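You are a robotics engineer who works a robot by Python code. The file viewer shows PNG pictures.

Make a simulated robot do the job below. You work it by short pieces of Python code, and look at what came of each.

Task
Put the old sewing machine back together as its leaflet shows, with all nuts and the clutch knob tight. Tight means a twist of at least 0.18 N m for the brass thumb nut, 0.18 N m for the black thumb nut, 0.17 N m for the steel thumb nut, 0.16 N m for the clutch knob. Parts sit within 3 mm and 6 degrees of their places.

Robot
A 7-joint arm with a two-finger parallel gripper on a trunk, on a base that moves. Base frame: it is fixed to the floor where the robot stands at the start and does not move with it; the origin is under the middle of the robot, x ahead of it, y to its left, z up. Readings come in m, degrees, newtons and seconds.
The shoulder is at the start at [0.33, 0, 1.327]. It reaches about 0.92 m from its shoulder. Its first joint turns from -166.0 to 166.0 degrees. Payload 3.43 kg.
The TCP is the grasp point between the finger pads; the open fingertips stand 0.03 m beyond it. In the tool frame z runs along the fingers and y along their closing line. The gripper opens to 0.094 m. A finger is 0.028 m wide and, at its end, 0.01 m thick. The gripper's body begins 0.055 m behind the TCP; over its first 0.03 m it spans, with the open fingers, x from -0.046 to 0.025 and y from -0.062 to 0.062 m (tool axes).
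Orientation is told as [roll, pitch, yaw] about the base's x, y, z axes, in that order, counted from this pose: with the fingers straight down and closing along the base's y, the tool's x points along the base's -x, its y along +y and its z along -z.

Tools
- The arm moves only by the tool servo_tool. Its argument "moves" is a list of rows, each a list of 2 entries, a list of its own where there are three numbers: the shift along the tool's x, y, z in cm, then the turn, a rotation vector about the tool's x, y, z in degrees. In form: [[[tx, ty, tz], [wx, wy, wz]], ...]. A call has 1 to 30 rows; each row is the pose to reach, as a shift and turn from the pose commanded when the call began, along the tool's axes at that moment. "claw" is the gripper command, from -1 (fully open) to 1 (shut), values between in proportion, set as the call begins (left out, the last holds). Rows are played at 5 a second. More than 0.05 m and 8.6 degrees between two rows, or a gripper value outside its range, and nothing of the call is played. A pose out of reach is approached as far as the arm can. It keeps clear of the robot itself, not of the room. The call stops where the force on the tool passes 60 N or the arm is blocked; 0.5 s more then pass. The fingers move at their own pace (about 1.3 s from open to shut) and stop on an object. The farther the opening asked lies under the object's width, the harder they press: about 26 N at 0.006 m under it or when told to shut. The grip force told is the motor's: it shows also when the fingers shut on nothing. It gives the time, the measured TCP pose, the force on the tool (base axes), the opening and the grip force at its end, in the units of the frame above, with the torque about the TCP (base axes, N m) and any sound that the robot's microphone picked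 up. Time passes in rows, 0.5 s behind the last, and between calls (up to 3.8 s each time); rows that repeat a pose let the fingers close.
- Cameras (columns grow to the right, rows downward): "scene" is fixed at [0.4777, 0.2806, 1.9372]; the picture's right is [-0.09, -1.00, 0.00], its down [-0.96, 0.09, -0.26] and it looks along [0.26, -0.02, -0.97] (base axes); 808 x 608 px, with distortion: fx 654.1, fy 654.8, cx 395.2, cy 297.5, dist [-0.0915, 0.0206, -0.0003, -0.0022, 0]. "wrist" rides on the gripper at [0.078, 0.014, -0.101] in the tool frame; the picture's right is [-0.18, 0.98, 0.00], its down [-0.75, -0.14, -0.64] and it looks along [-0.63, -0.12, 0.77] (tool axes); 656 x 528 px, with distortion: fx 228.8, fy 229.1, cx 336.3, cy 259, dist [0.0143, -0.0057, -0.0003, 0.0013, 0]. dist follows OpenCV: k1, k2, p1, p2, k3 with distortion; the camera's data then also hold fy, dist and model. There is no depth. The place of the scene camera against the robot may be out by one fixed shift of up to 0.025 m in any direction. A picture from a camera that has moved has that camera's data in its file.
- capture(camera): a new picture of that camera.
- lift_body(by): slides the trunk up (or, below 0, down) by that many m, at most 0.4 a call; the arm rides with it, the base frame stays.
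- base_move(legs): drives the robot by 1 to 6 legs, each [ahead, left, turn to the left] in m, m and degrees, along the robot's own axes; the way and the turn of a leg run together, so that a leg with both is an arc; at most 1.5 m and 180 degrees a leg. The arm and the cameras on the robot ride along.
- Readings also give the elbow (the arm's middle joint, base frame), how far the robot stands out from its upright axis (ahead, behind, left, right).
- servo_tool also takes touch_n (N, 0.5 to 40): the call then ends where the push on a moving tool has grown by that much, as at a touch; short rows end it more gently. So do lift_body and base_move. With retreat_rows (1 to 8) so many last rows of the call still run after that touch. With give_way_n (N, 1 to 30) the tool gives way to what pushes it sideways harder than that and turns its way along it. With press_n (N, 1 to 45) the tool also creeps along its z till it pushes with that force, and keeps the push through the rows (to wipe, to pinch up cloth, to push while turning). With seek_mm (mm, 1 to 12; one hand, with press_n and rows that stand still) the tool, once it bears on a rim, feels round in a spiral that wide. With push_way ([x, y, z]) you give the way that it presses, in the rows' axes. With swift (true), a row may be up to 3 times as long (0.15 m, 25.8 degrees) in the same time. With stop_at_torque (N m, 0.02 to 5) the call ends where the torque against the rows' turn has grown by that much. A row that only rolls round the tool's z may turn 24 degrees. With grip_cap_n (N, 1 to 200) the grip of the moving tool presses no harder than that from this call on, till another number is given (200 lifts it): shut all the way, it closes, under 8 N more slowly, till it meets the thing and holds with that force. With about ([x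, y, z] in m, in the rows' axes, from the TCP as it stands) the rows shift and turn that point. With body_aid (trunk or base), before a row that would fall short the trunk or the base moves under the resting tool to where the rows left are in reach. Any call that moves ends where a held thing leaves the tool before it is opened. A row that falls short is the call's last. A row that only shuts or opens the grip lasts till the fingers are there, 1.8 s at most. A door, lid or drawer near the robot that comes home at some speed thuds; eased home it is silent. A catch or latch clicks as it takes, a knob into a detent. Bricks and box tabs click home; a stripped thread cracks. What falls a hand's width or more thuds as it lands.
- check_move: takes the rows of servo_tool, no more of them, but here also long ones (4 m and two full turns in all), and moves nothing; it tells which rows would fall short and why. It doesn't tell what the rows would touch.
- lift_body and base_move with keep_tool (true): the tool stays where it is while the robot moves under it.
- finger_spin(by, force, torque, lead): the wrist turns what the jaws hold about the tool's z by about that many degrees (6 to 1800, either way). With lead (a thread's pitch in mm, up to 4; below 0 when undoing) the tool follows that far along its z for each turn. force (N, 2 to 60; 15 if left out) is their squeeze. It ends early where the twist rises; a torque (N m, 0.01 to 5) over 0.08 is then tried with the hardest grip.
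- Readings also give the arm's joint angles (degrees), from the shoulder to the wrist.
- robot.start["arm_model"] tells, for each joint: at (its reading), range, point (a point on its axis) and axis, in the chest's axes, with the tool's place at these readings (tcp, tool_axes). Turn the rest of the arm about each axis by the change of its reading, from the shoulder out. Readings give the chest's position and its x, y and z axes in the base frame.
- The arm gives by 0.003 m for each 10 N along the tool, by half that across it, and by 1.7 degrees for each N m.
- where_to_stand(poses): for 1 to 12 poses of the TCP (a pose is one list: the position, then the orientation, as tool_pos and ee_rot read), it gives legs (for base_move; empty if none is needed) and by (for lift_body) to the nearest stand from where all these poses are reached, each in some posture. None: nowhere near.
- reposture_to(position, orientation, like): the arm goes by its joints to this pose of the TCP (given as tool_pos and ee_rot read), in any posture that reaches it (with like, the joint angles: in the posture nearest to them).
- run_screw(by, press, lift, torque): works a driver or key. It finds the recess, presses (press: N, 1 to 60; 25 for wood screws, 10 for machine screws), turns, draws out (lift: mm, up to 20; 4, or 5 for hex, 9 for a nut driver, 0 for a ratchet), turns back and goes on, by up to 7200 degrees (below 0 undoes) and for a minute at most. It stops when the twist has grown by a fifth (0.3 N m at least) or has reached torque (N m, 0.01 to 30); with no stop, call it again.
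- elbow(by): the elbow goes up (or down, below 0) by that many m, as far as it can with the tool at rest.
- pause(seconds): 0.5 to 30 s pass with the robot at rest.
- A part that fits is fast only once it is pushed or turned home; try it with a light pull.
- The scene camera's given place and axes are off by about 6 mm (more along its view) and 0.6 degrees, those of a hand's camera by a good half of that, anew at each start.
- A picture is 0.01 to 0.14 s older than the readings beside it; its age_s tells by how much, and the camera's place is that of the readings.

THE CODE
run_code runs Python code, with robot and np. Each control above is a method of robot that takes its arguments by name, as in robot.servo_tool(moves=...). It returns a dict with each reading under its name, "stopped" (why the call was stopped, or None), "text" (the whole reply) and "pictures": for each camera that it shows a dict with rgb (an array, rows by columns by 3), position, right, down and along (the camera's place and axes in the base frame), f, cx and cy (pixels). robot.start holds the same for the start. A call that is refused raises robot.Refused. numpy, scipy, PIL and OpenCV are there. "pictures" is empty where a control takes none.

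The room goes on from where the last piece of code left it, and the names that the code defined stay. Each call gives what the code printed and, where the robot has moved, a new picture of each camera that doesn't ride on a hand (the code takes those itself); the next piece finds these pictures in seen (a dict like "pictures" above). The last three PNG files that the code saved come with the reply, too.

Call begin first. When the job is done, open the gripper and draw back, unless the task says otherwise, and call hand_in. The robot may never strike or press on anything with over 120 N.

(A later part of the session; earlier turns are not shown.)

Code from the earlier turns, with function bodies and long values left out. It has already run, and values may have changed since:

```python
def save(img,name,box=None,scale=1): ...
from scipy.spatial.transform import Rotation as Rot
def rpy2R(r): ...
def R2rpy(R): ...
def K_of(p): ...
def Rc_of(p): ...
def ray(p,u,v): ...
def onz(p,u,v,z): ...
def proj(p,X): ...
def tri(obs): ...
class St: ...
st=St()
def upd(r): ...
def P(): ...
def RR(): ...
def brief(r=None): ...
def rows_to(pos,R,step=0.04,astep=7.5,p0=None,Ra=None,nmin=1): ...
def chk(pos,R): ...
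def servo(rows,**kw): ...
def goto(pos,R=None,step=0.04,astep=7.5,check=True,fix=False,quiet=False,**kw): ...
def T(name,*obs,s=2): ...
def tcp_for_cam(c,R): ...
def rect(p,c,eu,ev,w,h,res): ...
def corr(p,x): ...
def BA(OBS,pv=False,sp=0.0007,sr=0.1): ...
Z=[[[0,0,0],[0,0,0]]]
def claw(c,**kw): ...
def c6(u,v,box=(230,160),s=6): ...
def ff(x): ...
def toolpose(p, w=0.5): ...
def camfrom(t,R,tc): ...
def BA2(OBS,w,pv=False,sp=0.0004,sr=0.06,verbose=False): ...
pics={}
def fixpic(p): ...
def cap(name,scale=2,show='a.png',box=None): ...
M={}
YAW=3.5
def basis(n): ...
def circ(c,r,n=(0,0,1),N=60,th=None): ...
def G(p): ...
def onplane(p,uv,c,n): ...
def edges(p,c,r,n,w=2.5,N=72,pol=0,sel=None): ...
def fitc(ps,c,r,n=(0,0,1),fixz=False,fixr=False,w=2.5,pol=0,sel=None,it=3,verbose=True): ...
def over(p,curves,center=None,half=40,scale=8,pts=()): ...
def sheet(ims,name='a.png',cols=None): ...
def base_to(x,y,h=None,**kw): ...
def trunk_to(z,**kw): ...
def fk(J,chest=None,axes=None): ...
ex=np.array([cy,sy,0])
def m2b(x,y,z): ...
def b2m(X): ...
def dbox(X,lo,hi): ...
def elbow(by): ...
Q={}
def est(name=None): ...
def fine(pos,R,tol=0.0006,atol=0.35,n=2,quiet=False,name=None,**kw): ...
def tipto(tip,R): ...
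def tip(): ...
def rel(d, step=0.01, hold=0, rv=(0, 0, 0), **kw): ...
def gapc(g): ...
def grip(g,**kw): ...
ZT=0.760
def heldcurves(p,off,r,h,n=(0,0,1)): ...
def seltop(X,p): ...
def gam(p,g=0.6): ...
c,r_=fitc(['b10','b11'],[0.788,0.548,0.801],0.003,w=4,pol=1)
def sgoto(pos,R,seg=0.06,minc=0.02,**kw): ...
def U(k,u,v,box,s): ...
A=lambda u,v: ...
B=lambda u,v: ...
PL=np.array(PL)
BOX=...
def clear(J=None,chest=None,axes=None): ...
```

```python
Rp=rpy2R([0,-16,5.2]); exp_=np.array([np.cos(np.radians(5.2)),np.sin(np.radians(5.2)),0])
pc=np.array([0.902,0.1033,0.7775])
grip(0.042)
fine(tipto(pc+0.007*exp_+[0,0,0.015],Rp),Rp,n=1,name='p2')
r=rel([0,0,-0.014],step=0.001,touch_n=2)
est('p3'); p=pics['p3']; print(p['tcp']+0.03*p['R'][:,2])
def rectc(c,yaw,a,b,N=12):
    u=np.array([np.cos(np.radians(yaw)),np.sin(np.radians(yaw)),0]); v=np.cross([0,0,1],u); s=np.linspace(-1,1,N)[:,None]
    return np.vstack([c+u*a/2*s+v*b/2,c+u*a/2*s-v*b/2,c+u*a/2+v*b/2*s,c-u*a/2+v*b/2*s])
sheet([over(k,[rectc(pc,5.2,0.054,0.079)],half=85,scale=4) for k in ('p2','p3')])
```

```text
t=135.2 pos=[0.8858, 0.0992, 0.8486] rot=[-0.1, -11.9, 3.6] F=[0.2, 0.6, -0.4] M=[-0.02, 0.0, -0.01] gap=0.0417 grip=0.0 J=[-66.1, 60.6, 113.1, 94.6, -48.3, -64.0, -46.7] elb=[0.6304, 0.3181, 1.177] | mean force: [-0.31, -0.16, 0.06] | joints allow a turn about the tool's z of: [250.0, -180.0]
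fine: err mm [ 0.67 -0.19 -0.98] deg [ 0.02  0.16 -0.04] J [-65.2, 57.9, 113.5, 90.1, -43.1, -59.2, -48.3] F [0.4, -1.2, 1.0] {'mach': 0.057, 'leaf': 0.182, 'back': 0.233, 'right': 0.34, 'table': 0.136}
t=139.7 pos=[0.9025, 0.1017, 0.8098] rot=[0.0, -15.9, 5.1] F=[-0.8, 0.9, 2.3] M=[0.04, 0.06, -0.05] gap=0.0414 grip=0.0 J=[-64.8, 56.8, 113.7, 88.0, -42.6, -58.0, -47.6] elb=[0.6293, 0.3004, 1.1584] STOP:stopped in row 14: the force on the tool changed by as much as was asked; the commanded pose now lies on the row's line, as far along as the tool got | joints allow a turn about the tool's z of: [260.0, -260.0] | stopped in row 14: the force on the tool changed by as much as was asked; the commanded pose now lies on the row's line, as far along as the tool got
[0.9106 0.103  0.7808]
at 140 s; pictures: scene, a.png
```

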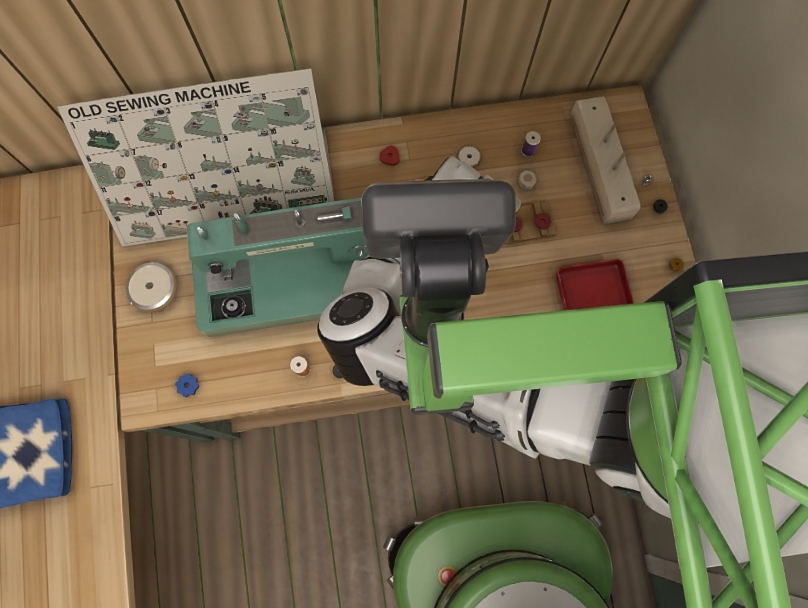

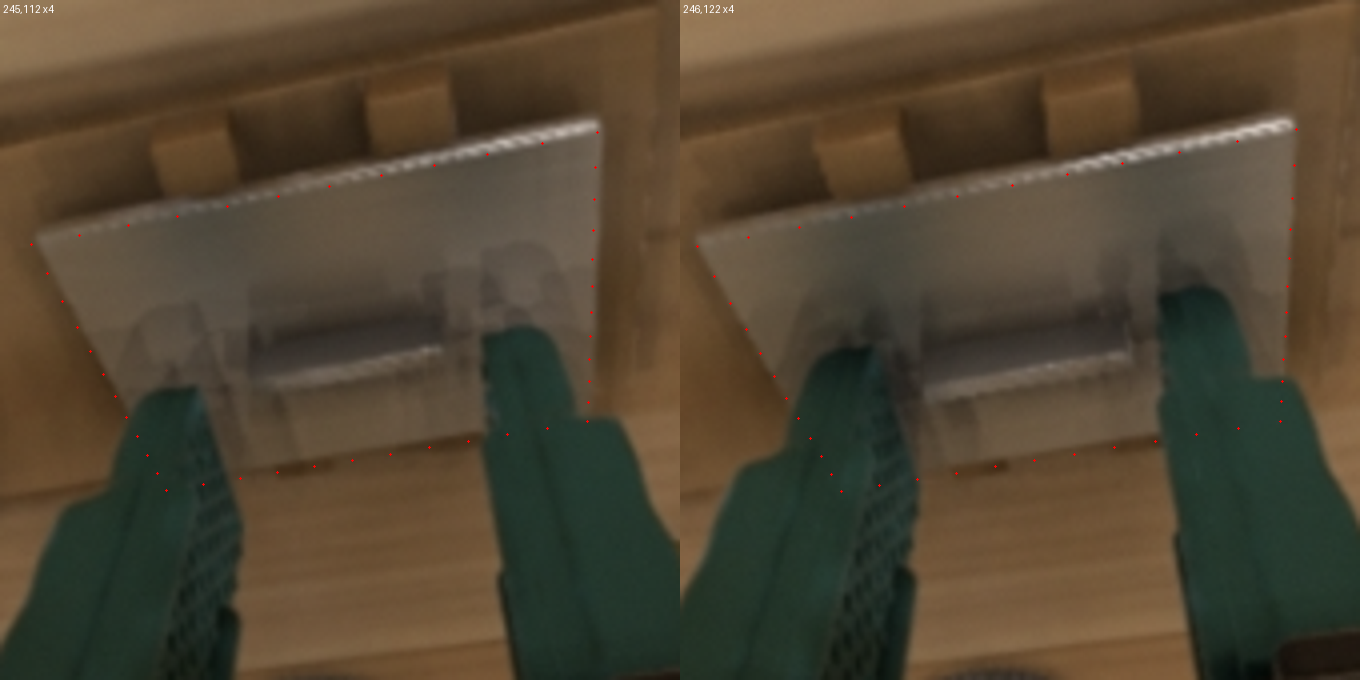

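```python
rel([-0.0015,0.0005,0.0008],hold=1)
r=servo(Z,claw=1,grip_cap_n=200); brief(r)
est('p4'); p=pics['p4']; tp=p['tcp']+0.03*p['R'][:,2]; print(tp)
rel([0,0,0.03],step=0.005)
est('p5'); p=pics['p5']; tp5=p['tcp']+0.03*p['R'][:,2]
sheet([over('p4',[rectc(pc,5.2,0.054,0.079)],half=85,scale=4),over('p5',[rectc(pc+tp5-tp,5.2,0.054,0.079)],half=85,scale=4)])
```

```text
t=140.1 pos=[0.9001, 0.1021, 0.8101] rot=[0.1, -15.9, 5.2] F=[-0.2, 0.3, 0.1] M=[0.0, 0.02, 0.01] gap=0.0418 grip=0.0 J=[-65.2, 56.9, 113.8, 88.5, -42.4, -58.2, -47.8] elb=[0.631, 0.3018, 1.157] | joints allow a turn about the tool's z of: [260.0, -260.0]
t=141.1 pos=[0.9004, 0.1023, 0.8098] rot=[0.1, -15.9, 5.2] F=[-1.1, -0.4, -0.4] M=[-0.04, 0.03, 0.02] gap=0.0312 grip=25.9 J=[-65.2, 56.9, 113.8, 88.4, -42.5, -58.1, -47.7] elb=[0.631, 0.3018, 1.157] | mean force: [-0.35, 0.08, -0.14] | joints allow a turn about the tool's z of: [260.0, -260.0]
[0.9086 0.1037 0.7811]
t=143.3 pos=[0.8992, 0.1023, 0.8392] rot=[0.1, -15.9, 5.2] F=[-0.9, 0.2, -1.4] M=[-0.03, 0.0, 0.0] gap=0.0312 grip=26.2 J=[-66.3, 59.0, 112.6, 93.4, -43.6, -61.7, -48.7] elb=[0.6275, 0.3102, 1.1677] | joints allow a turn about the tool's z of: [260.0, -260.0]
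at 143 s; pictures: scene, a.png
```

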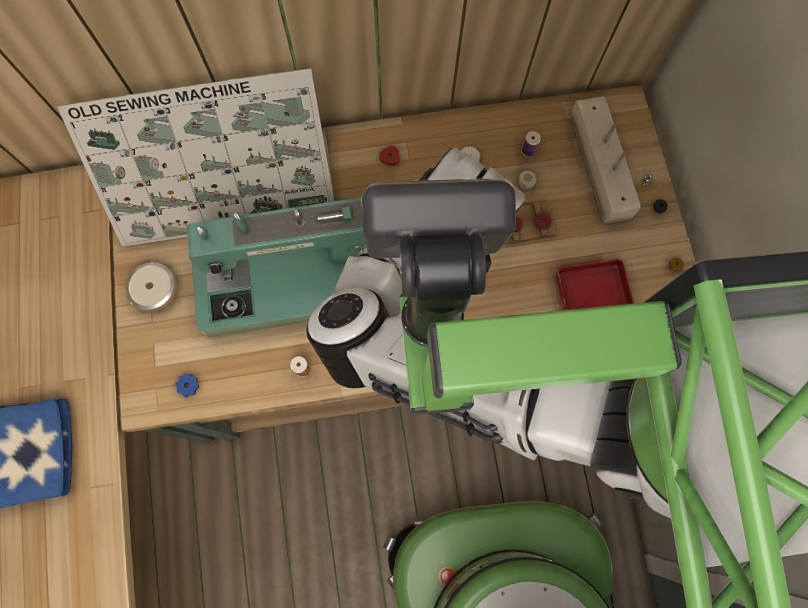

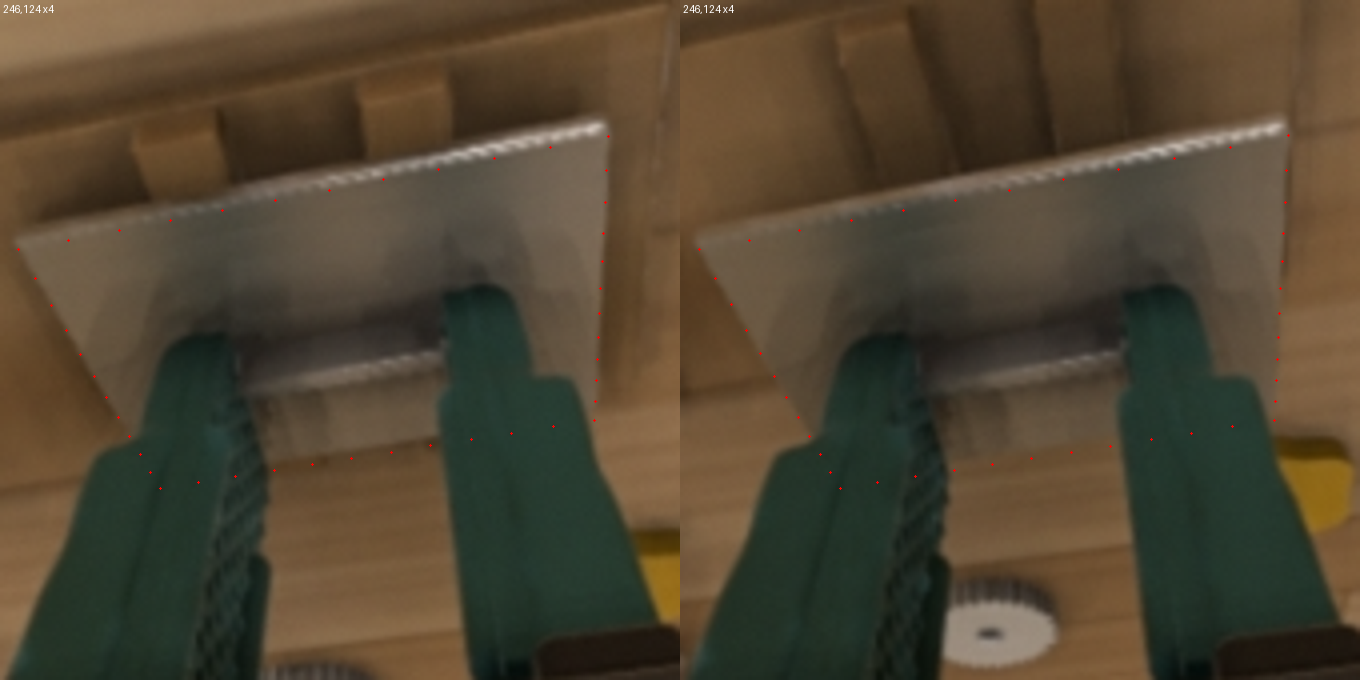

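```python
R16=rpy2R([0,-16,YAW])
goto([0.88,0.09,0.98],Rp); goto([0.80,0.08,1.10],R16)
base_to(0.10,0.36)
goto(tipto([0.75,0.548,1.05],R16),R16)
sgoto(tipto([0.765,0.548,0.865],R16),R16)
poff=np.array([-0.0069,-0.0003,-0.0043]); rc=np.array([0.7888,0.5484,0.81])
fine(tipto(rc-poff+[0,0,0.018],R16),R16,n=1,name='p6',touch_n=4)
p=pics['p6']; tp=p['tcp']+0.03*p['R'][:,2]; print(tp)
sheet([over('p6',[rectc(rc,YAW,0.056,0.081),rectc(tp+poff,YAW,0.054,0.079)],half=95,scale=6)])
```

```text
t=144.6 pos=[0.8798, 0.0906, 0.9797] rot=[0.1, -15.9, 5.2] F=[-0.5, -0.1, -0.6] M=[0.06, 0.0, -0.01] gap=0.0312 grip=26.3 J=[-68.5, 69.3, 104.6, 113.5, -52.2, -76.5, -55.7] elb=[0.6297, 0.3478, 1.2304] | joints allow a turn about the tool's z of: [60.0, -170.0]
t=145.8 pos=[0.798, 0.0798, 1.1001] rot=[0.0, -16.4, 3.7] F=[-0.4, -0.3, -1.4] M=[0.02, 0.04, 0.01] gap=0.0312 grip=26.2 J=[-74.0, 77.6, 95.1, 135.5, -62.8, -88.3, -64.8] elb=[0.6091, 0.3801, 1.2903] | joints allow a turn about the tool's z of: [20.0, -120.0]
t=148.4 pos=[0.7589, 0.4004, 1.1001] rot=[-0.1, -16.4, 3.7] F=[-0.9, -0.6, -1.5] M=[0.0, 0.0, -0.02] gap=0.0312 grip=26.1 J=[-74.1, 77.5, 95.2, 135.5, -62.7, -88.2, -64.7] elb=[0.5663, 0.7026, 1.2914]
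[0.1017, 0.3626, 0.0] [0.4302, 0.3628, 1.3745] [0.709, 0.45, 0.412, 0.333]
t=149.7 pos=[0.7422, 0.547, 1.077] rot=[-0.2, -16.0, 3.5] F=[0.0, 0.4, -0.7] M=[-0.02, -0.02, 0.0] gap=0.0312 grip=25.8 J=[-98.5, 81.3, 100.1, 126.9, -68.1, -73.9, -34.5] elb=[0.4135, 0.7305, 1.31] | joints allow a turn about the tool's z of: [50.0, -160.0]
t=153.4 pos=[0.7565, 0.5469, 0.8924] rot=[0.3, -15.9, 3.4] F=[0.2, -0.1, -1.6] M=[-0.03, 0.02, 0.03] gap=0.0312 grip=25.5 J=[-96.1, 66.0, 117.4, 109.0, -48.7, -60.7, -30.3] elb=[0.4288, 0.6968, 1.2068] | joints allow a turn about the tool's z of: [70.0, -200.0]
{'mach': 0.082, 'leaf': 0.21, 'back': 0.364, 'right': 0.661, 'table': 0.208}
fine: err mm [0.23 0.53 0.6 ] deg [ 0.2  -0.38  0.02] J [-91.5, 62.3, 116.3, 100.4, -48.3, -57.8, -27.9] F [0.5, 0.1, -0.5] {'mach': 0.04, 'leaf': 0.177, 'back': 0.337, 'right': 0.661, 'table': 0.175}
[0.7961 0.5493 0.833 ]
at 156 s; pictures: scene, a.png
```

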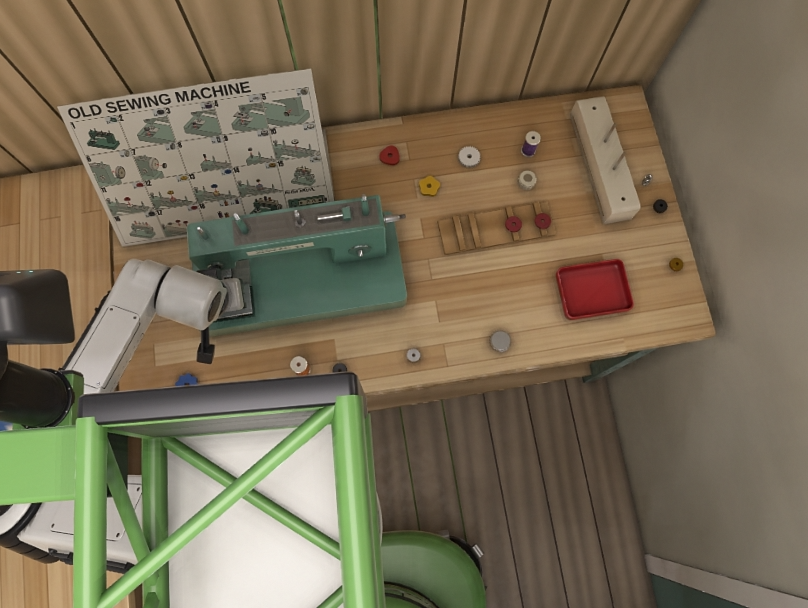

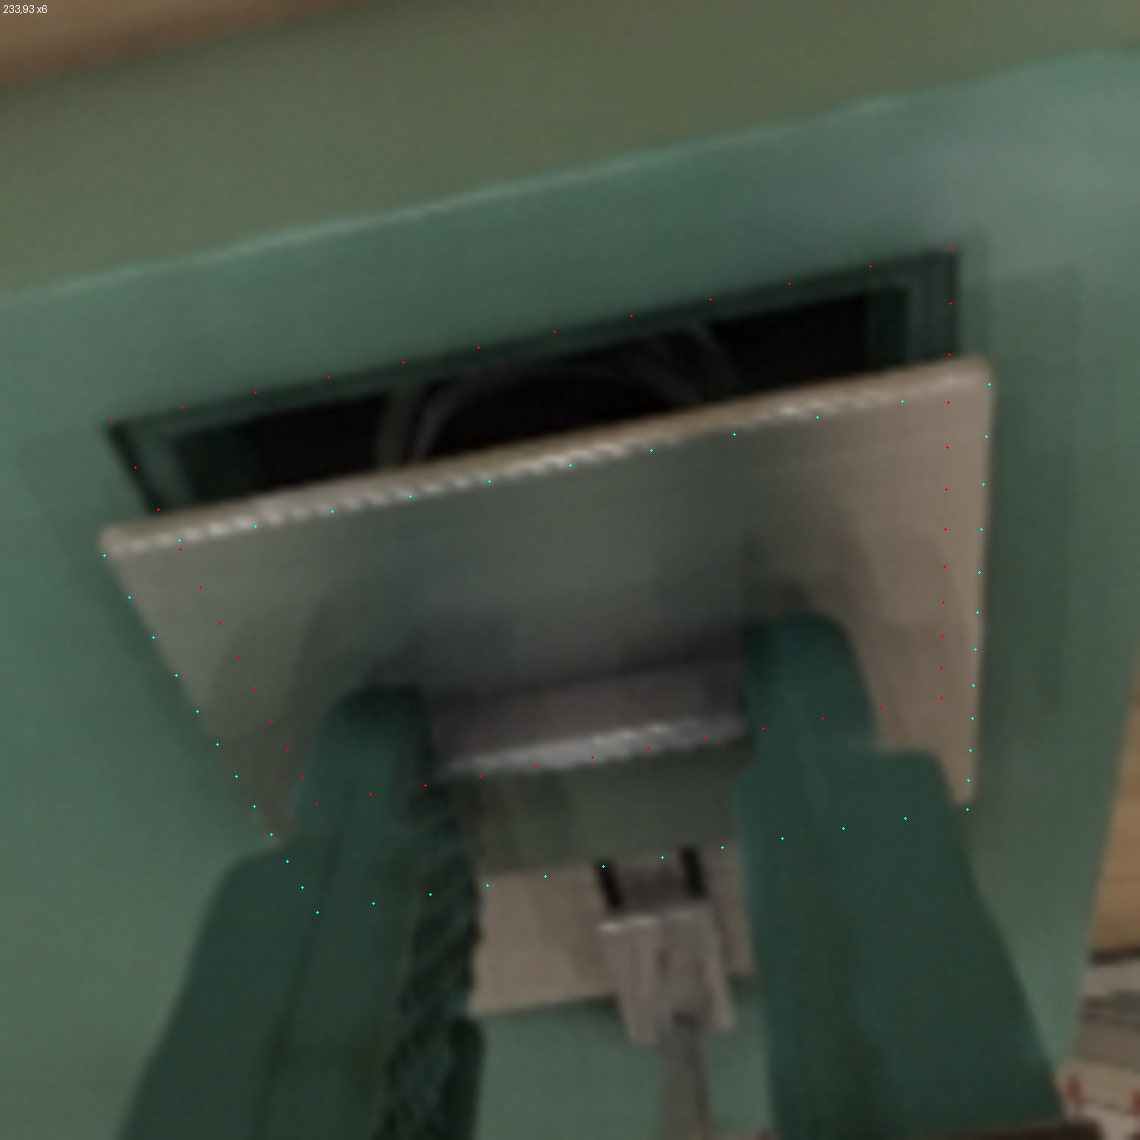

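```python
rel([0.0005,-0.0004,-0.011],step=0.004,touch_n=3,hold=1)
r=rel([0,0,-0.012],step=0.001,touch_n=3)
est('p7'); p=pics['p7']; tp=p['tcp']+0.03*p['R'][:,2]; print(tp,tp+poff)
sheet([over('p7',[rectc(rc,YAW,0.056,0.081,N=3)],half=95,scale=6)])
```

```text
t=157.3 pos=[0.7881, 0.5476, 0.8494] rot=[0.3, -16.3, 3.4] F=[0.3, -0.3, -0.8] M=[0.03, -0.02, 0.0] gap=0.0312 grip=26.2 J=[-90.7, 61.7, 117.3, 98.5, -47.6, -56.1, -28.1] elb=[0.4572, 0.6822, 1.1842] | joints allow a turn about the tool's z of: [100.0, -200.0]
t=159.8 pos=[0.7874, 0.5467, 0.8445] rot=[0.3, -16.3, 3.4] F=[-0.7, -0.2, -1.8] M=[0.06, 0.01, -0.04] gap=0.0312 grip=25.9 J=[-90.6, 61.1, 117.5, 97.6, -47.4, -55.6, -27.7] elb=[0.4597, 0.6767, 1.1815] STOP:stopped in row 10: the force on the tool changed by as much as was asked; the commanded pose now lies on the row's line, as far along as the tool got | joints allow a turn about the tool's z of: [100.0, -200.0] | stopped in row 10: the force on the tool changed by as much as was asked; the commanded pose now lies on the row's line, as far along as the tool got
[0.7967 0.5482 0.8151] [0.7898 0.5479 0.8108]
at 160 s; pictures: scene, a.png
```

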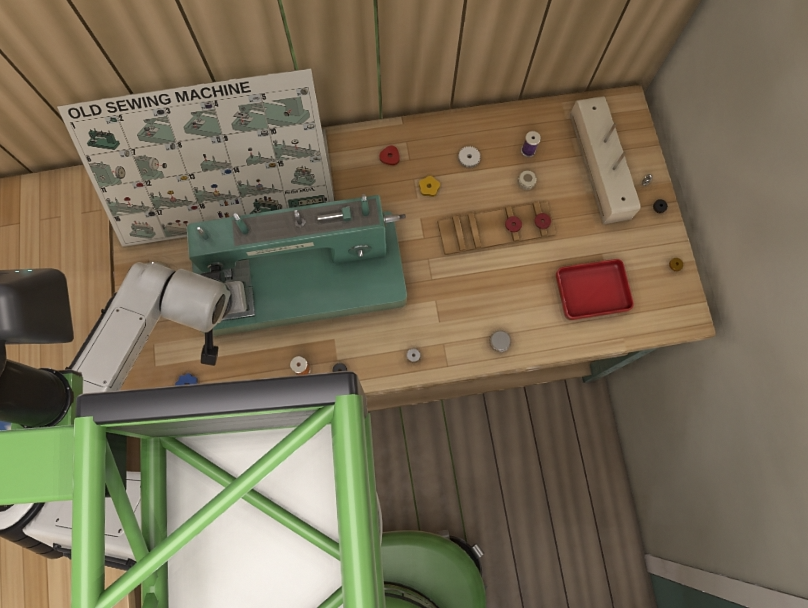

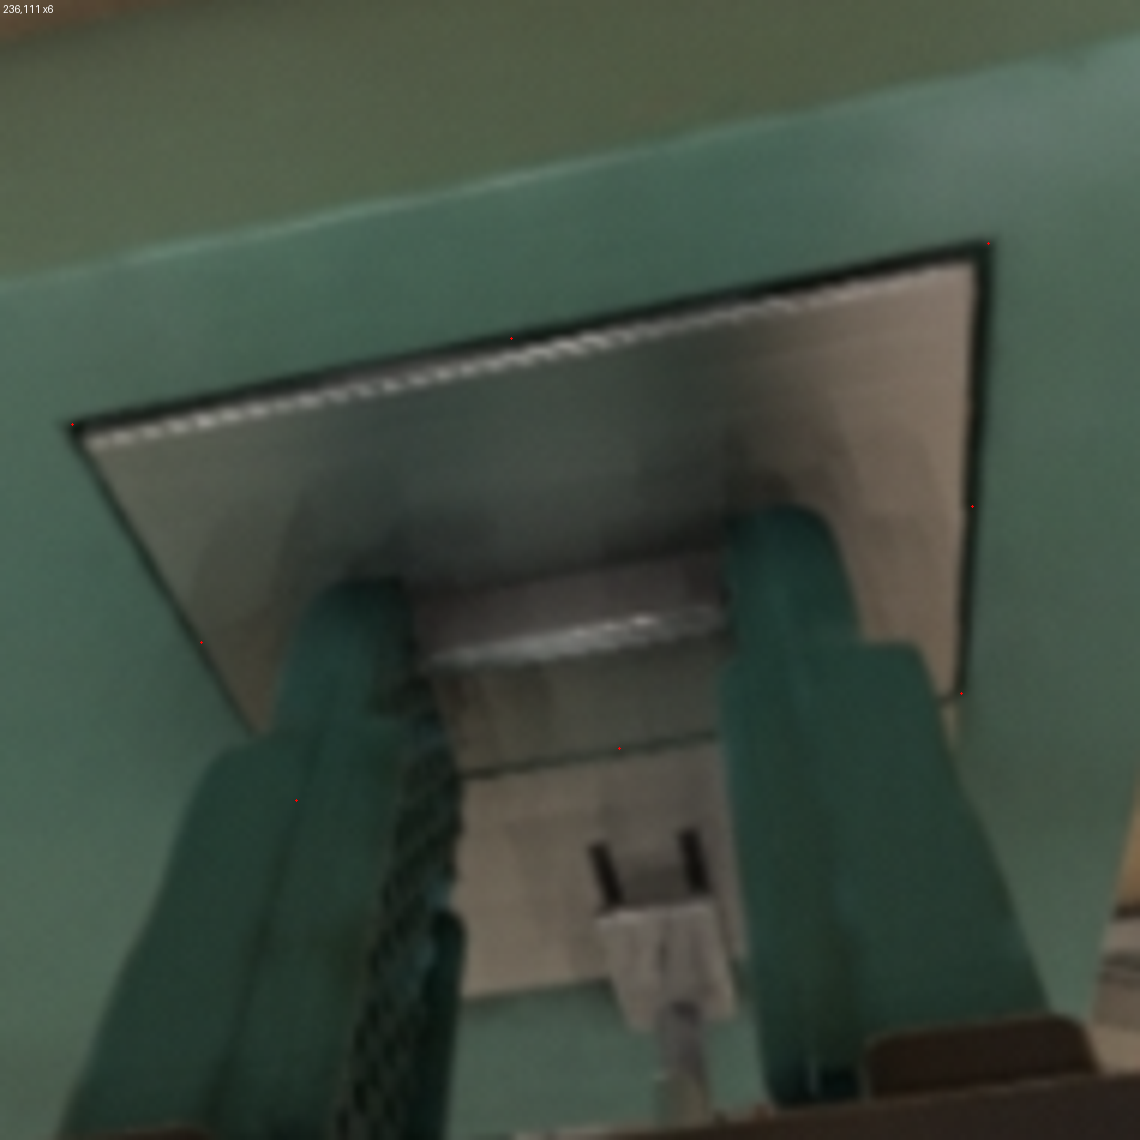

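```python
grip(0.042)
rel([-0.01,0,0.04],step=0.008); est('p8')
sgoto([0.76,0.36,0.90],[0,-30,YAW]); est('d0')
sgoto([0.77,0.30,0.885],[0,-55,YAW]); est('d1')
sheet([over('p8',[rectc(rc,YAW,0.056,0.081,N=3)],half=70,scale=4)]+[over(k,[[M['dial']]],half=40,scale=7) for k in ('d0','d1')])
save(pics['d1']['rgb'],'b.png',scale=2)
```

```text
t=160.6 pos=[0.7876, 0.5469, 0.8442] rot=[0.3, -16.3, 3.4] F=[-0.4, -0.1, 0.1] M=[-0.03, 0.01, -0.03] gap=0.042 grip=0.1 J=[-90.6, 61.1, 117.5, 97.5, -47.4, -55.5, -27.7] elb=[0.463, 0.6822, 1.1775] | mean force: [-0.55, 0.2, 0.08] | joints allow a turn about the tool's z of: [100.0, -200.0]
t=162.6 pos=[0.7784, 0.5478, 0.8835] rot=[0.3, -16.3, 3.4] F=[-0.3, -0.3, -0.8] M=[0.0, 0.02, -0.02] gap=0.042 grip=0.0 J=[-93.0, 64.4, 116.2, 104.5, -48.9, -59.5, -29.4] elb=[0.4486, 0.6892, 1.1986] | joints allow a turn about the tool's z of: [80.0, -200.0]
t=165.9 pos=[0.7575, 0.3603, 0.9005] rot=[-0.2, -30.1, 3.7] F=[0.5, -1.3, 0.3] M=[0.0, 0.0, 0.01] gap=0.042 grip=0.1 J=[-91.2, 47.6, 123.9, 127.0, -14.5, -75.5, -53.0] elb=[0.4581, 0.6206, 1.1087] | joints allow a turn about the tool's z of: [300.0, -160.0]
{'mach': 0.115, 'leaf': 0.252, 'back': 0.408, 'right': 0.647, 'table': 0.202}
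t=167.5 pos=[0.7718, 0.3004, 0.8856] rot=[-0.2, -55.0, 3.7] F=[-0.1, 0.9, 0.2] M=[0.03, 0.02, -0.01] gap=0.042 grip=0.0 J=[-95.1, 39.9, 141.8, 126.4, 26.4, -66.6, -68.5] elb=[0.4359, 0.5792, 1.0675] | joints allow a turn about the tool's z of: [310.0, -110.0]
{'mach': 0.127, 'leaf': 0.288, 'back': 0.449, 'right': 0.592, 'table': 0.147}
at 168 s; pictures: scene, a.png, b.png
```

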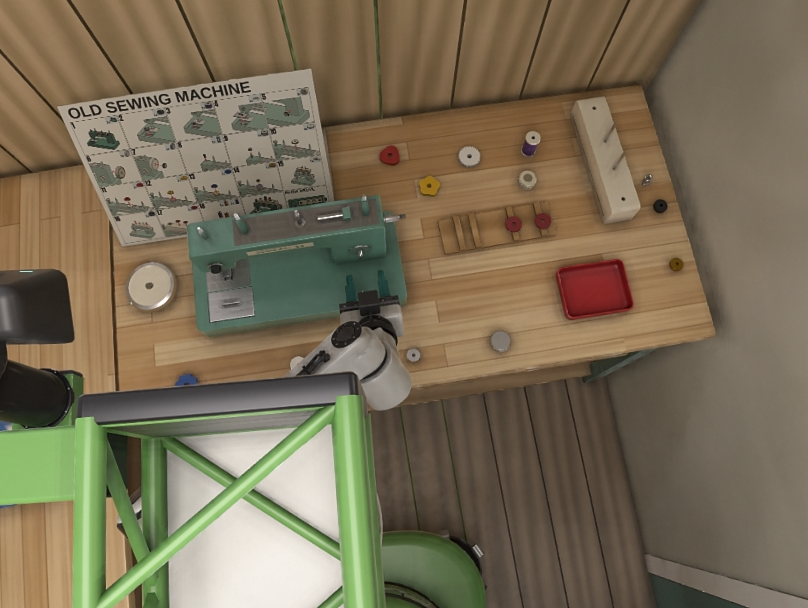

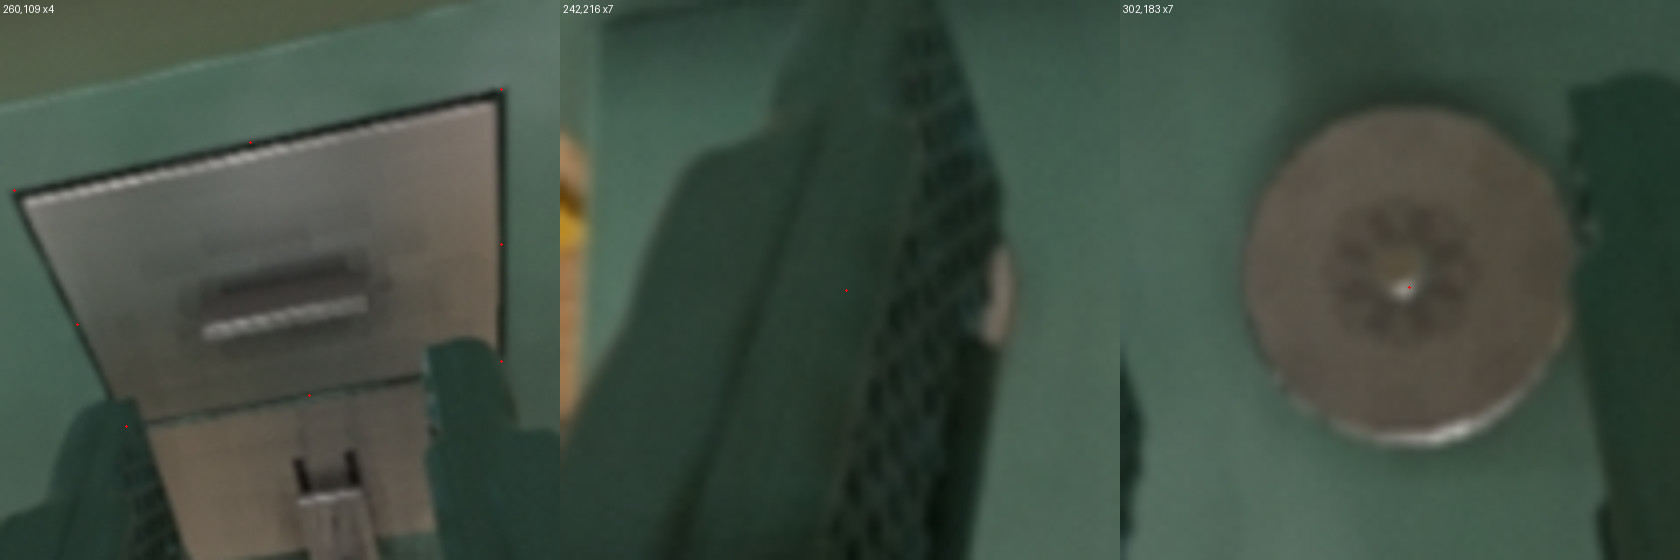

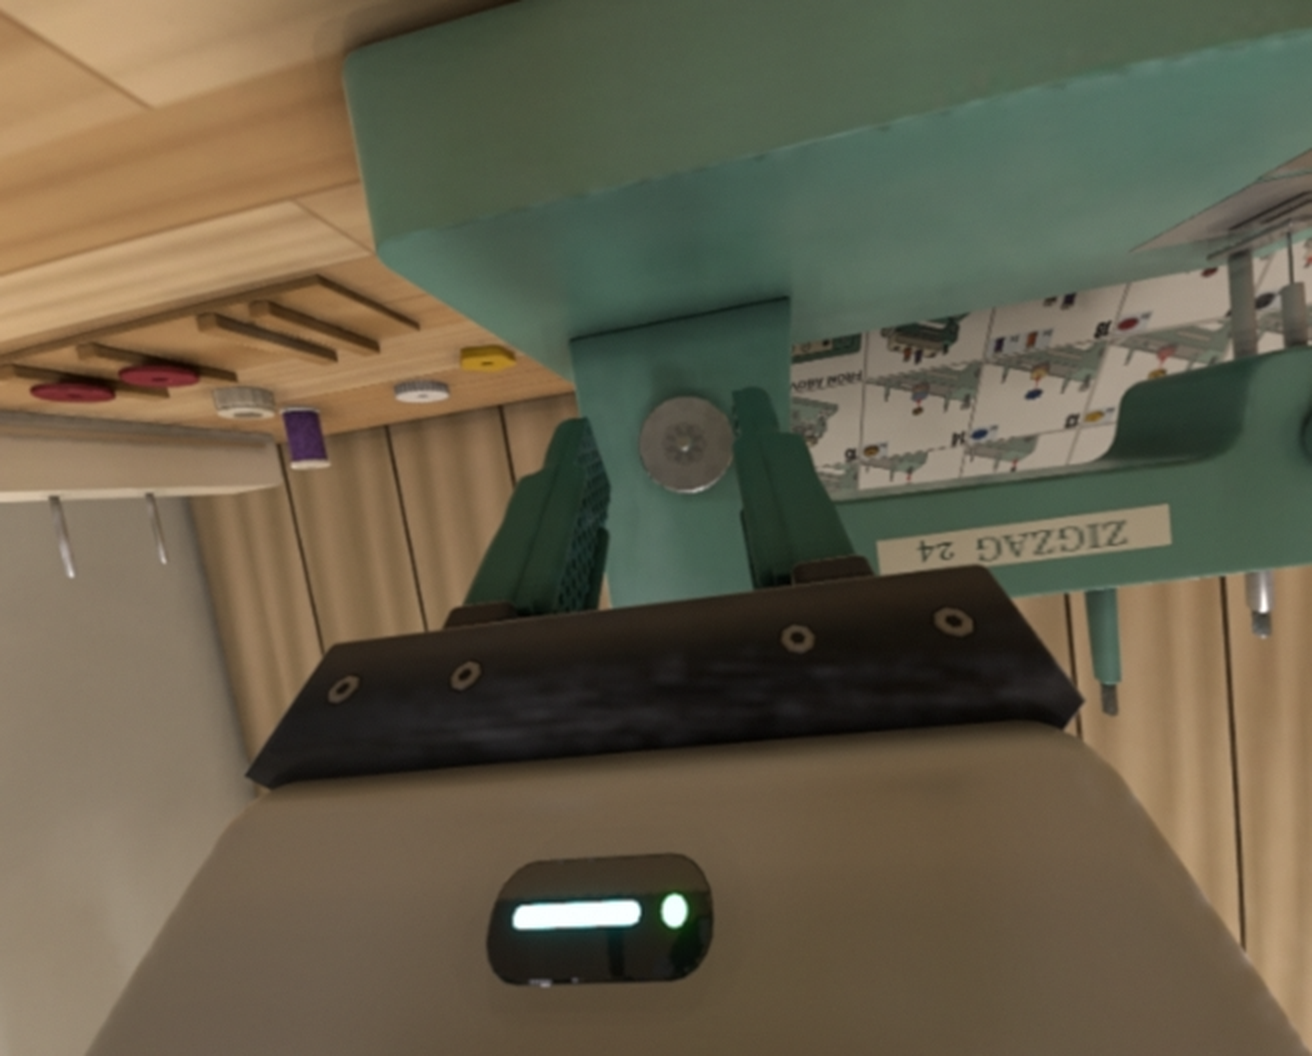

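```python
claw(-1); est('d2')
sgoto([0.775,0.31,0.93],[0,-30,YAW]); est('d3')
sgoto([0.77,0.25,0.90],[0,-45,YAW+25]); est('d4')
c0_=m2b(-0.0285,-0.0887,0.866)
cd,rd=fitc(['d2','d3','d4'],c0_,0.02,n=ex,w=3); print(b2m(cd))
sheet([over(k,[circ(cd,rd,ex),circ(cd,0.003,ex,N=12),circ(cd-0.012*ex,0.003,ex,N=12)],half=35,scale=8) for k in ('d2','d3','d4')])
```

```text
t=170.2 pos=[0.7733, 0.31, 0.929] rot=[0.1, -29.7, 3.2] F=[-1.2, 0.7, -0.7] M=[-0.01, -0.01, 0.01] gap=0.0933 grip=0.1 J=[-88.1, 36.9, 117.9, 129.0, -11.3, -86.7, -46.9] elb=[0.4706, 0.5694, 1.064] | joints allow a turn about the tool's z of: [310.0, -150.0]
{'mach': 0.113, 'leaf': 0.241, 'back': 0.398, 'right': 0.594, 'table': 0.23}
t=171.7 pos=[0.7699, 0.2501, 0.9014] rot=[0.3, -45.2, 28.0] F=[0.1, -0.5, -1.0] M=[0.01, 0.0, 0.03] gap=0.0933 grip=0.0 J=[-84.6, 21.7, 130.6, 123.6, 28.0, -97.5, -71.3] elb=[0.471, 0.4736, 1.0207] | joints allow a turn about the tool's z of: [340.0, -100.0]
{'mach': 0.127, 'leaf': 0.291, 'back': 0.428, 'right': 0.475, 'table': 0.183}
c [0.8475 0.3074 0.8654] dia 40.37 med res 0.31 [71, 72, 72]
[-0.0325 -0.0893  0.8654]
at 172 s; pictures: scene, a.png
```

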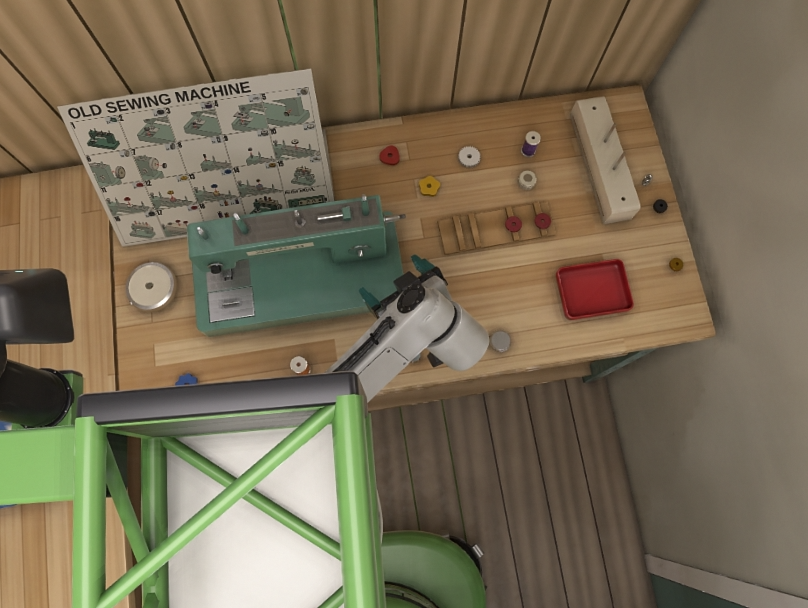

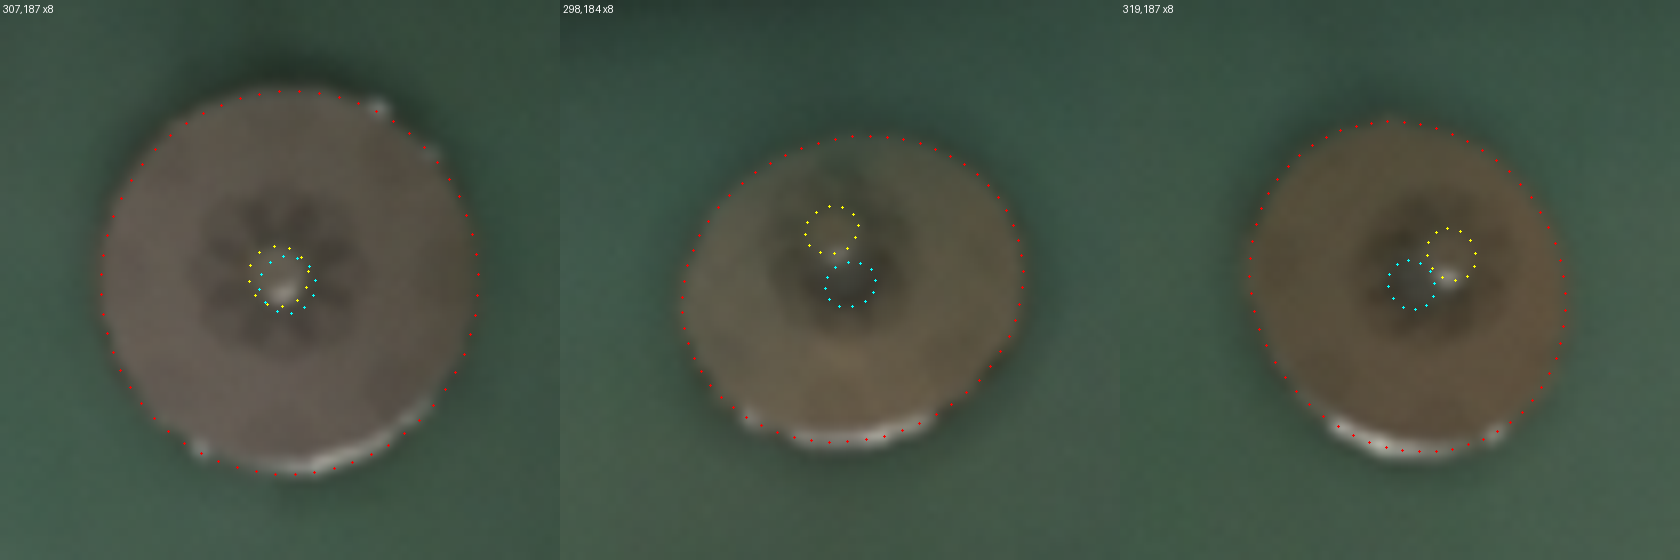

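```python
M['dialplate']=m2b(-0.031,-0.089,0.8654)
sgoto([0.75,0.33,1.0],[0,-20,YAW])
JH=[-65.0, 81.1, 92.3, 124.1, -81.3, -93.0, -62.2]
def repost(pos,R,like=None):
    rot=list(map(float,R if np.ndim(R)==1 else R2rpy(R)))
    kw={} if like is None else {'like':list(map(float,like))}
    r=upd(robot.reposture_to(position=list(map(float,pos)),orientation=rot,**kw)); brief(r); print(clear()); return r
sgoto([0.76,0.38,1.12],[0,0,YAW])
repost([0.76,0.38,1.12],[0,0,YAW],JH)
base_to(0.20,0.02)
sgoto([0.99,-0.03,0.90],[0,0,YAW]); est('d5')
sgoto([0.98,-0.03,0.86],[0,-15,YAW]); est('d6')
sheet([over(k,[[Q['dial']]],half=35,scale=8) for k in ('d5','d6','r1')])
```

```text
t=174.3 pos=[0.7497, 0.3291, 0.9999] rot=[0.1, -19.9, 3.6] F=[0.1, -0.7, 0.6] M=[0.01, 0.03, 0.02] gap=0.0933 grip=0.1 J=[-91.0, 29.1, 104.3, 137.1, -21.0, -108.0, -34.2] elb=[0.4673, 0.535, 1.0482] | joints allow a turn about the tool's z of: [180.0, -160.0]
{'mach': 0.144, 'leaf': 0.257, 'back': 0.397, 'right': 0.611, 'table': 0.211}
t=177.0 pos=[0.7602, 0.3802, 1.1208] rot=[0.1, 0.3, 3.5] F=[-0.2, 0.7, -0.4] M=[-0.04, 0.01, -0.01] gap=0.0933 grip=0.2 J=[-64.8, 59.9, 78.6, 125.4, -70.3, -115.6, -56.8] elb=[0.6018, 0.6414, 1.1954] | joints allow a turn about the tool's z of: [230.0, -110.0]
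{'mach': 0.191, 'leaf': 0.27, 'back': 0.292, 'right': 0.661, 'table': 0.36}
t=178.5 pos=[0.7606, 0.3801, 1.1203] rot=[-0.2, 0.1, 3.6] F=[0.1, 0.7, 0.3] M=[-0.01, 0.0, -0.03] gap=0.0933 grip=0.0 J=[-65.5, 78.5, 91.6, 124.9, -79.8, -95.3, -62.8] elb=[0.6145, 0.677, 1.2993]
{'mach': 0.204, 'leaf': 0.272, 'back': 0.29, 'right': 0.66, 'table': 0.441}
t=180.9 pos=[0.8578, 0.041, 1.1212] rot=[0.2, 0.0, 3.7] F=[0.0, -0.3, -0.3] M=[0.01, -0.03, 0.02] gap=0.0933 grip=0.1 J=[-65.4, 78.5, 91.5, 125.0, -79.7, -95.4, -62.9] elb=[0.714, 0.3381, 1.2996]
[0.1959, 0.0211, -0.2] [0.5304, 0.0212, 1.3765] [0.763, 0.45, 0.39, 0.335]
t=185.1 pos=[0.9896, -0.0299, 0.9015] rot=[-0.4, 0.2, 3.8] F=[-0.3, 0.4, 0.1] M=[0.01, -0.02, -0.01] gap=0.0933 grip=0.0 J=[-43.7, 61.3, 100.0, 83.0, -62.5, -77.7, -48.4] elb=[0.7865, 0.2199, 1.1906] | joints allow a turn about the tool's z of: [220.0, -160.0]
{'mach': 0.099, 'leaf': 0.175, 'back': 0.092, 'right': 0.243, 'table': 0.222}
t=186.0 pos=[0.9808, -0.0307, 0.86] rot=[0.0, -14.8, 3.1] F=[-0.9, 0.0, 0.6] M=[0.0, 0.0, 0.03] gap=0.0933 grip=0.0 J=[-48.7, 58.3, 107.3, 91.4, -43.8, -67.9, -58.9] elb=[0.762, 0.2306, 1.1724] | joints allow a turn about the tool's z of: [270.0, -160.0]
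{'mach': 0.081, 'leaf': 0.181, 'back': 0.15, 'right': 0.246, 'table': 0.176}
at 186 s; pictures: scene, a.png
```

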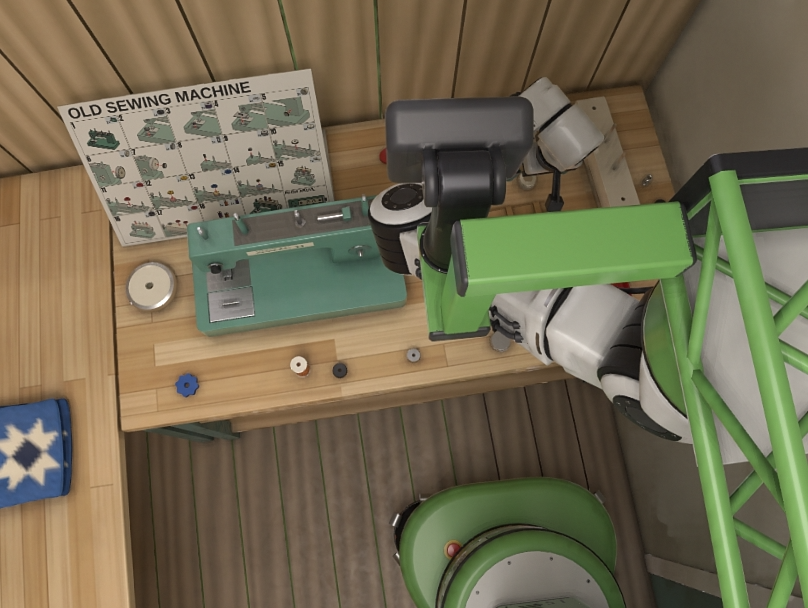

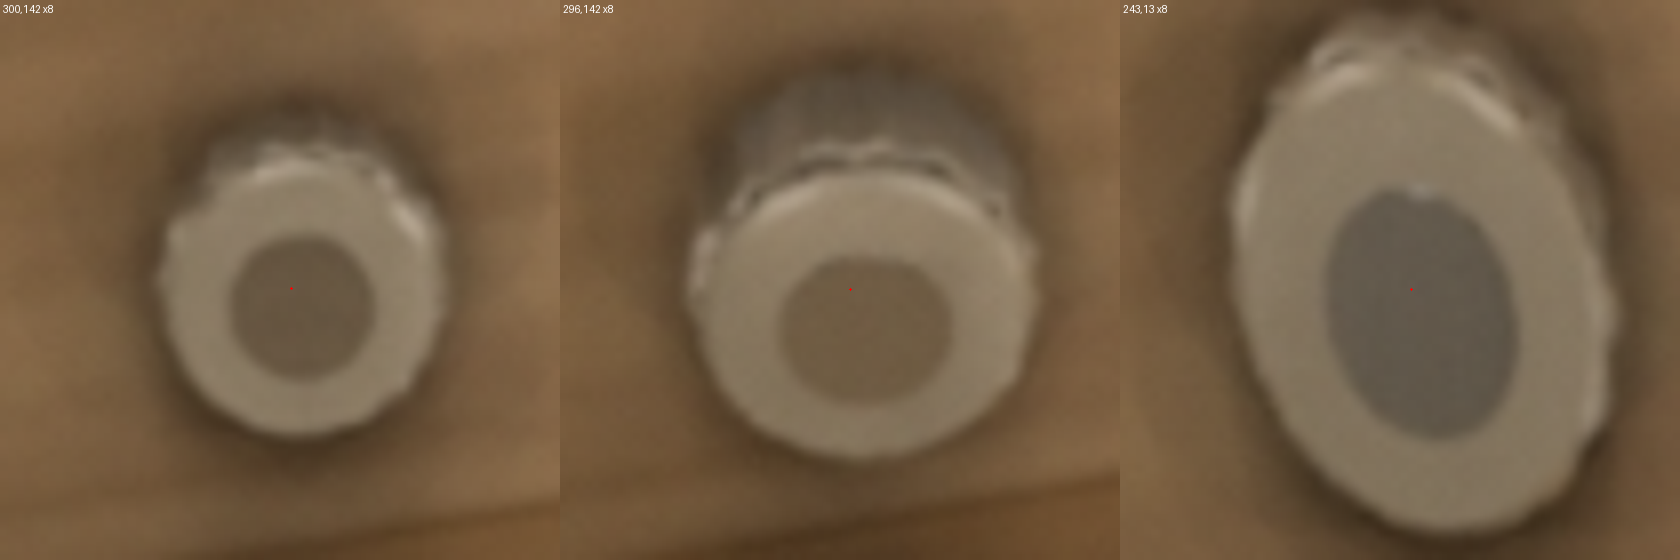

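```python
cd_,rd_=fitc(['d5','d6','r1','r0'],[1.0005,-0.029,0.776],0.009,w=4,pol=1)
grip(0.05)
goto([0.98,-0.03,0.90],[0,0,-85]); print(clear())
Rd=rpy2R([0,22,-176.5])
goto(tipto([1.0,-0.03,0.86],Rd),Rd); print(clear())
sgoto(tipto([cd_[0],cd_[1],0.80],Rd),Rd); est('d7')
cd2,rd2=fitc(['d5','d6','r1','r0','d7'],cd_,rd_,w=3,pol=1)
c,_=fitc(['d7'],cd2,rd2,w=3,pol=1,fixz=True)
sheet([over(k,[circ(cd2,rd2),circ(cd2,0.017),circ([*cd2[:2],ZT],0.017)],half=45,scale=6) for k in ('d5','d6','d7')])
```

```text
c [ 1.     -0.0289  0.7768] dia 17.87 med res 0.17 [72, 72, 71, 65]
t=187.2 pos=[0.9808, -0.0305, 0.8603] rot=[-0.1, -15.3, 3.2] F=[0.3, 1.1, 0.7] M=[-0.01, 0.02, -0.03] gap=0.0498 grip=0.0 J=[-48.9, 58.2, 107.3, 91.7, -43.4, -67.8, -59.0] elb=[0.7582, 0.2324, 1.1738] | mean force: [0.1, -0.23, 0.04] | joints allow a turn about the tool's z of: [270.0, -160.0]
t=190.1 pos=[0.9803, -0.0302, 0.8995] rot=[-0.1, 0.1, -85.1] F=[0.0, 0.4, 0.4] M=[0.02, -0.01, 0.03] gap=0.0498 grip=0.0 J=[-38.8, 74.5, 116.1, 84.2, -75.6, -63.4, 32.6] elb=[0.824, 0.2192, 1.2626] | joints allow a turn about the tool's z of: [140.0, -240.0]
{'mach': 0.146, 'leaf': 0.197, 'back': 0.099, 'right': 0.244, 'table': 0.221}
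t=193.0 pos=[0.9892, -0.0309, 0.89] rot=[-0.1, 21.6, -176.1] F=[-1.2, 0.1, 0.4] M=[0.0, 0.03, 0.0] gap=0.0498 grip=0.1 J=[-31.6, 84.4, 130.3, 96.1, -49.3, -48.7, 86.8] elb=[0.8574, 0.1872, 1.3187] | joints allow a turn about the tool's z of: [100.0, -340.0]
{'mach': 0.2, 'leaf': 0.249, 'back': 0.161, 'right': 0.246, 'table': 0.201}
t=194.2 pos=[0.9897, -0.0297, 0.8274] rot=[-0.2, 22.0, -176.9] F=[-0.1, -0.2, -0.1] M=[0.0, 0.03, -0.01] gap=0.0498 grip=0.1 J=[-31.8, 75.3, 130.4, 87.5, -43.7, -46.6, 90.0] elb=[0.8448, 0.1829, 1.2598] | joints allow a turn about the tool's z of: [100.0, -340.0]
{'mach': 0.152, 'leaf': 0.215, 'back': 0.162, 'right': 0.251, 'table': 0.138}
c [ 1.     -0.0288  0.7768] dia 17.87 med res 0.19 [72, 72, 72, 64, 72]
c [ 1.0001 -0.0284  0.7768] dia 17.77 med res 0.07 [72]
at 194 s; pictures: scene, a.png
```

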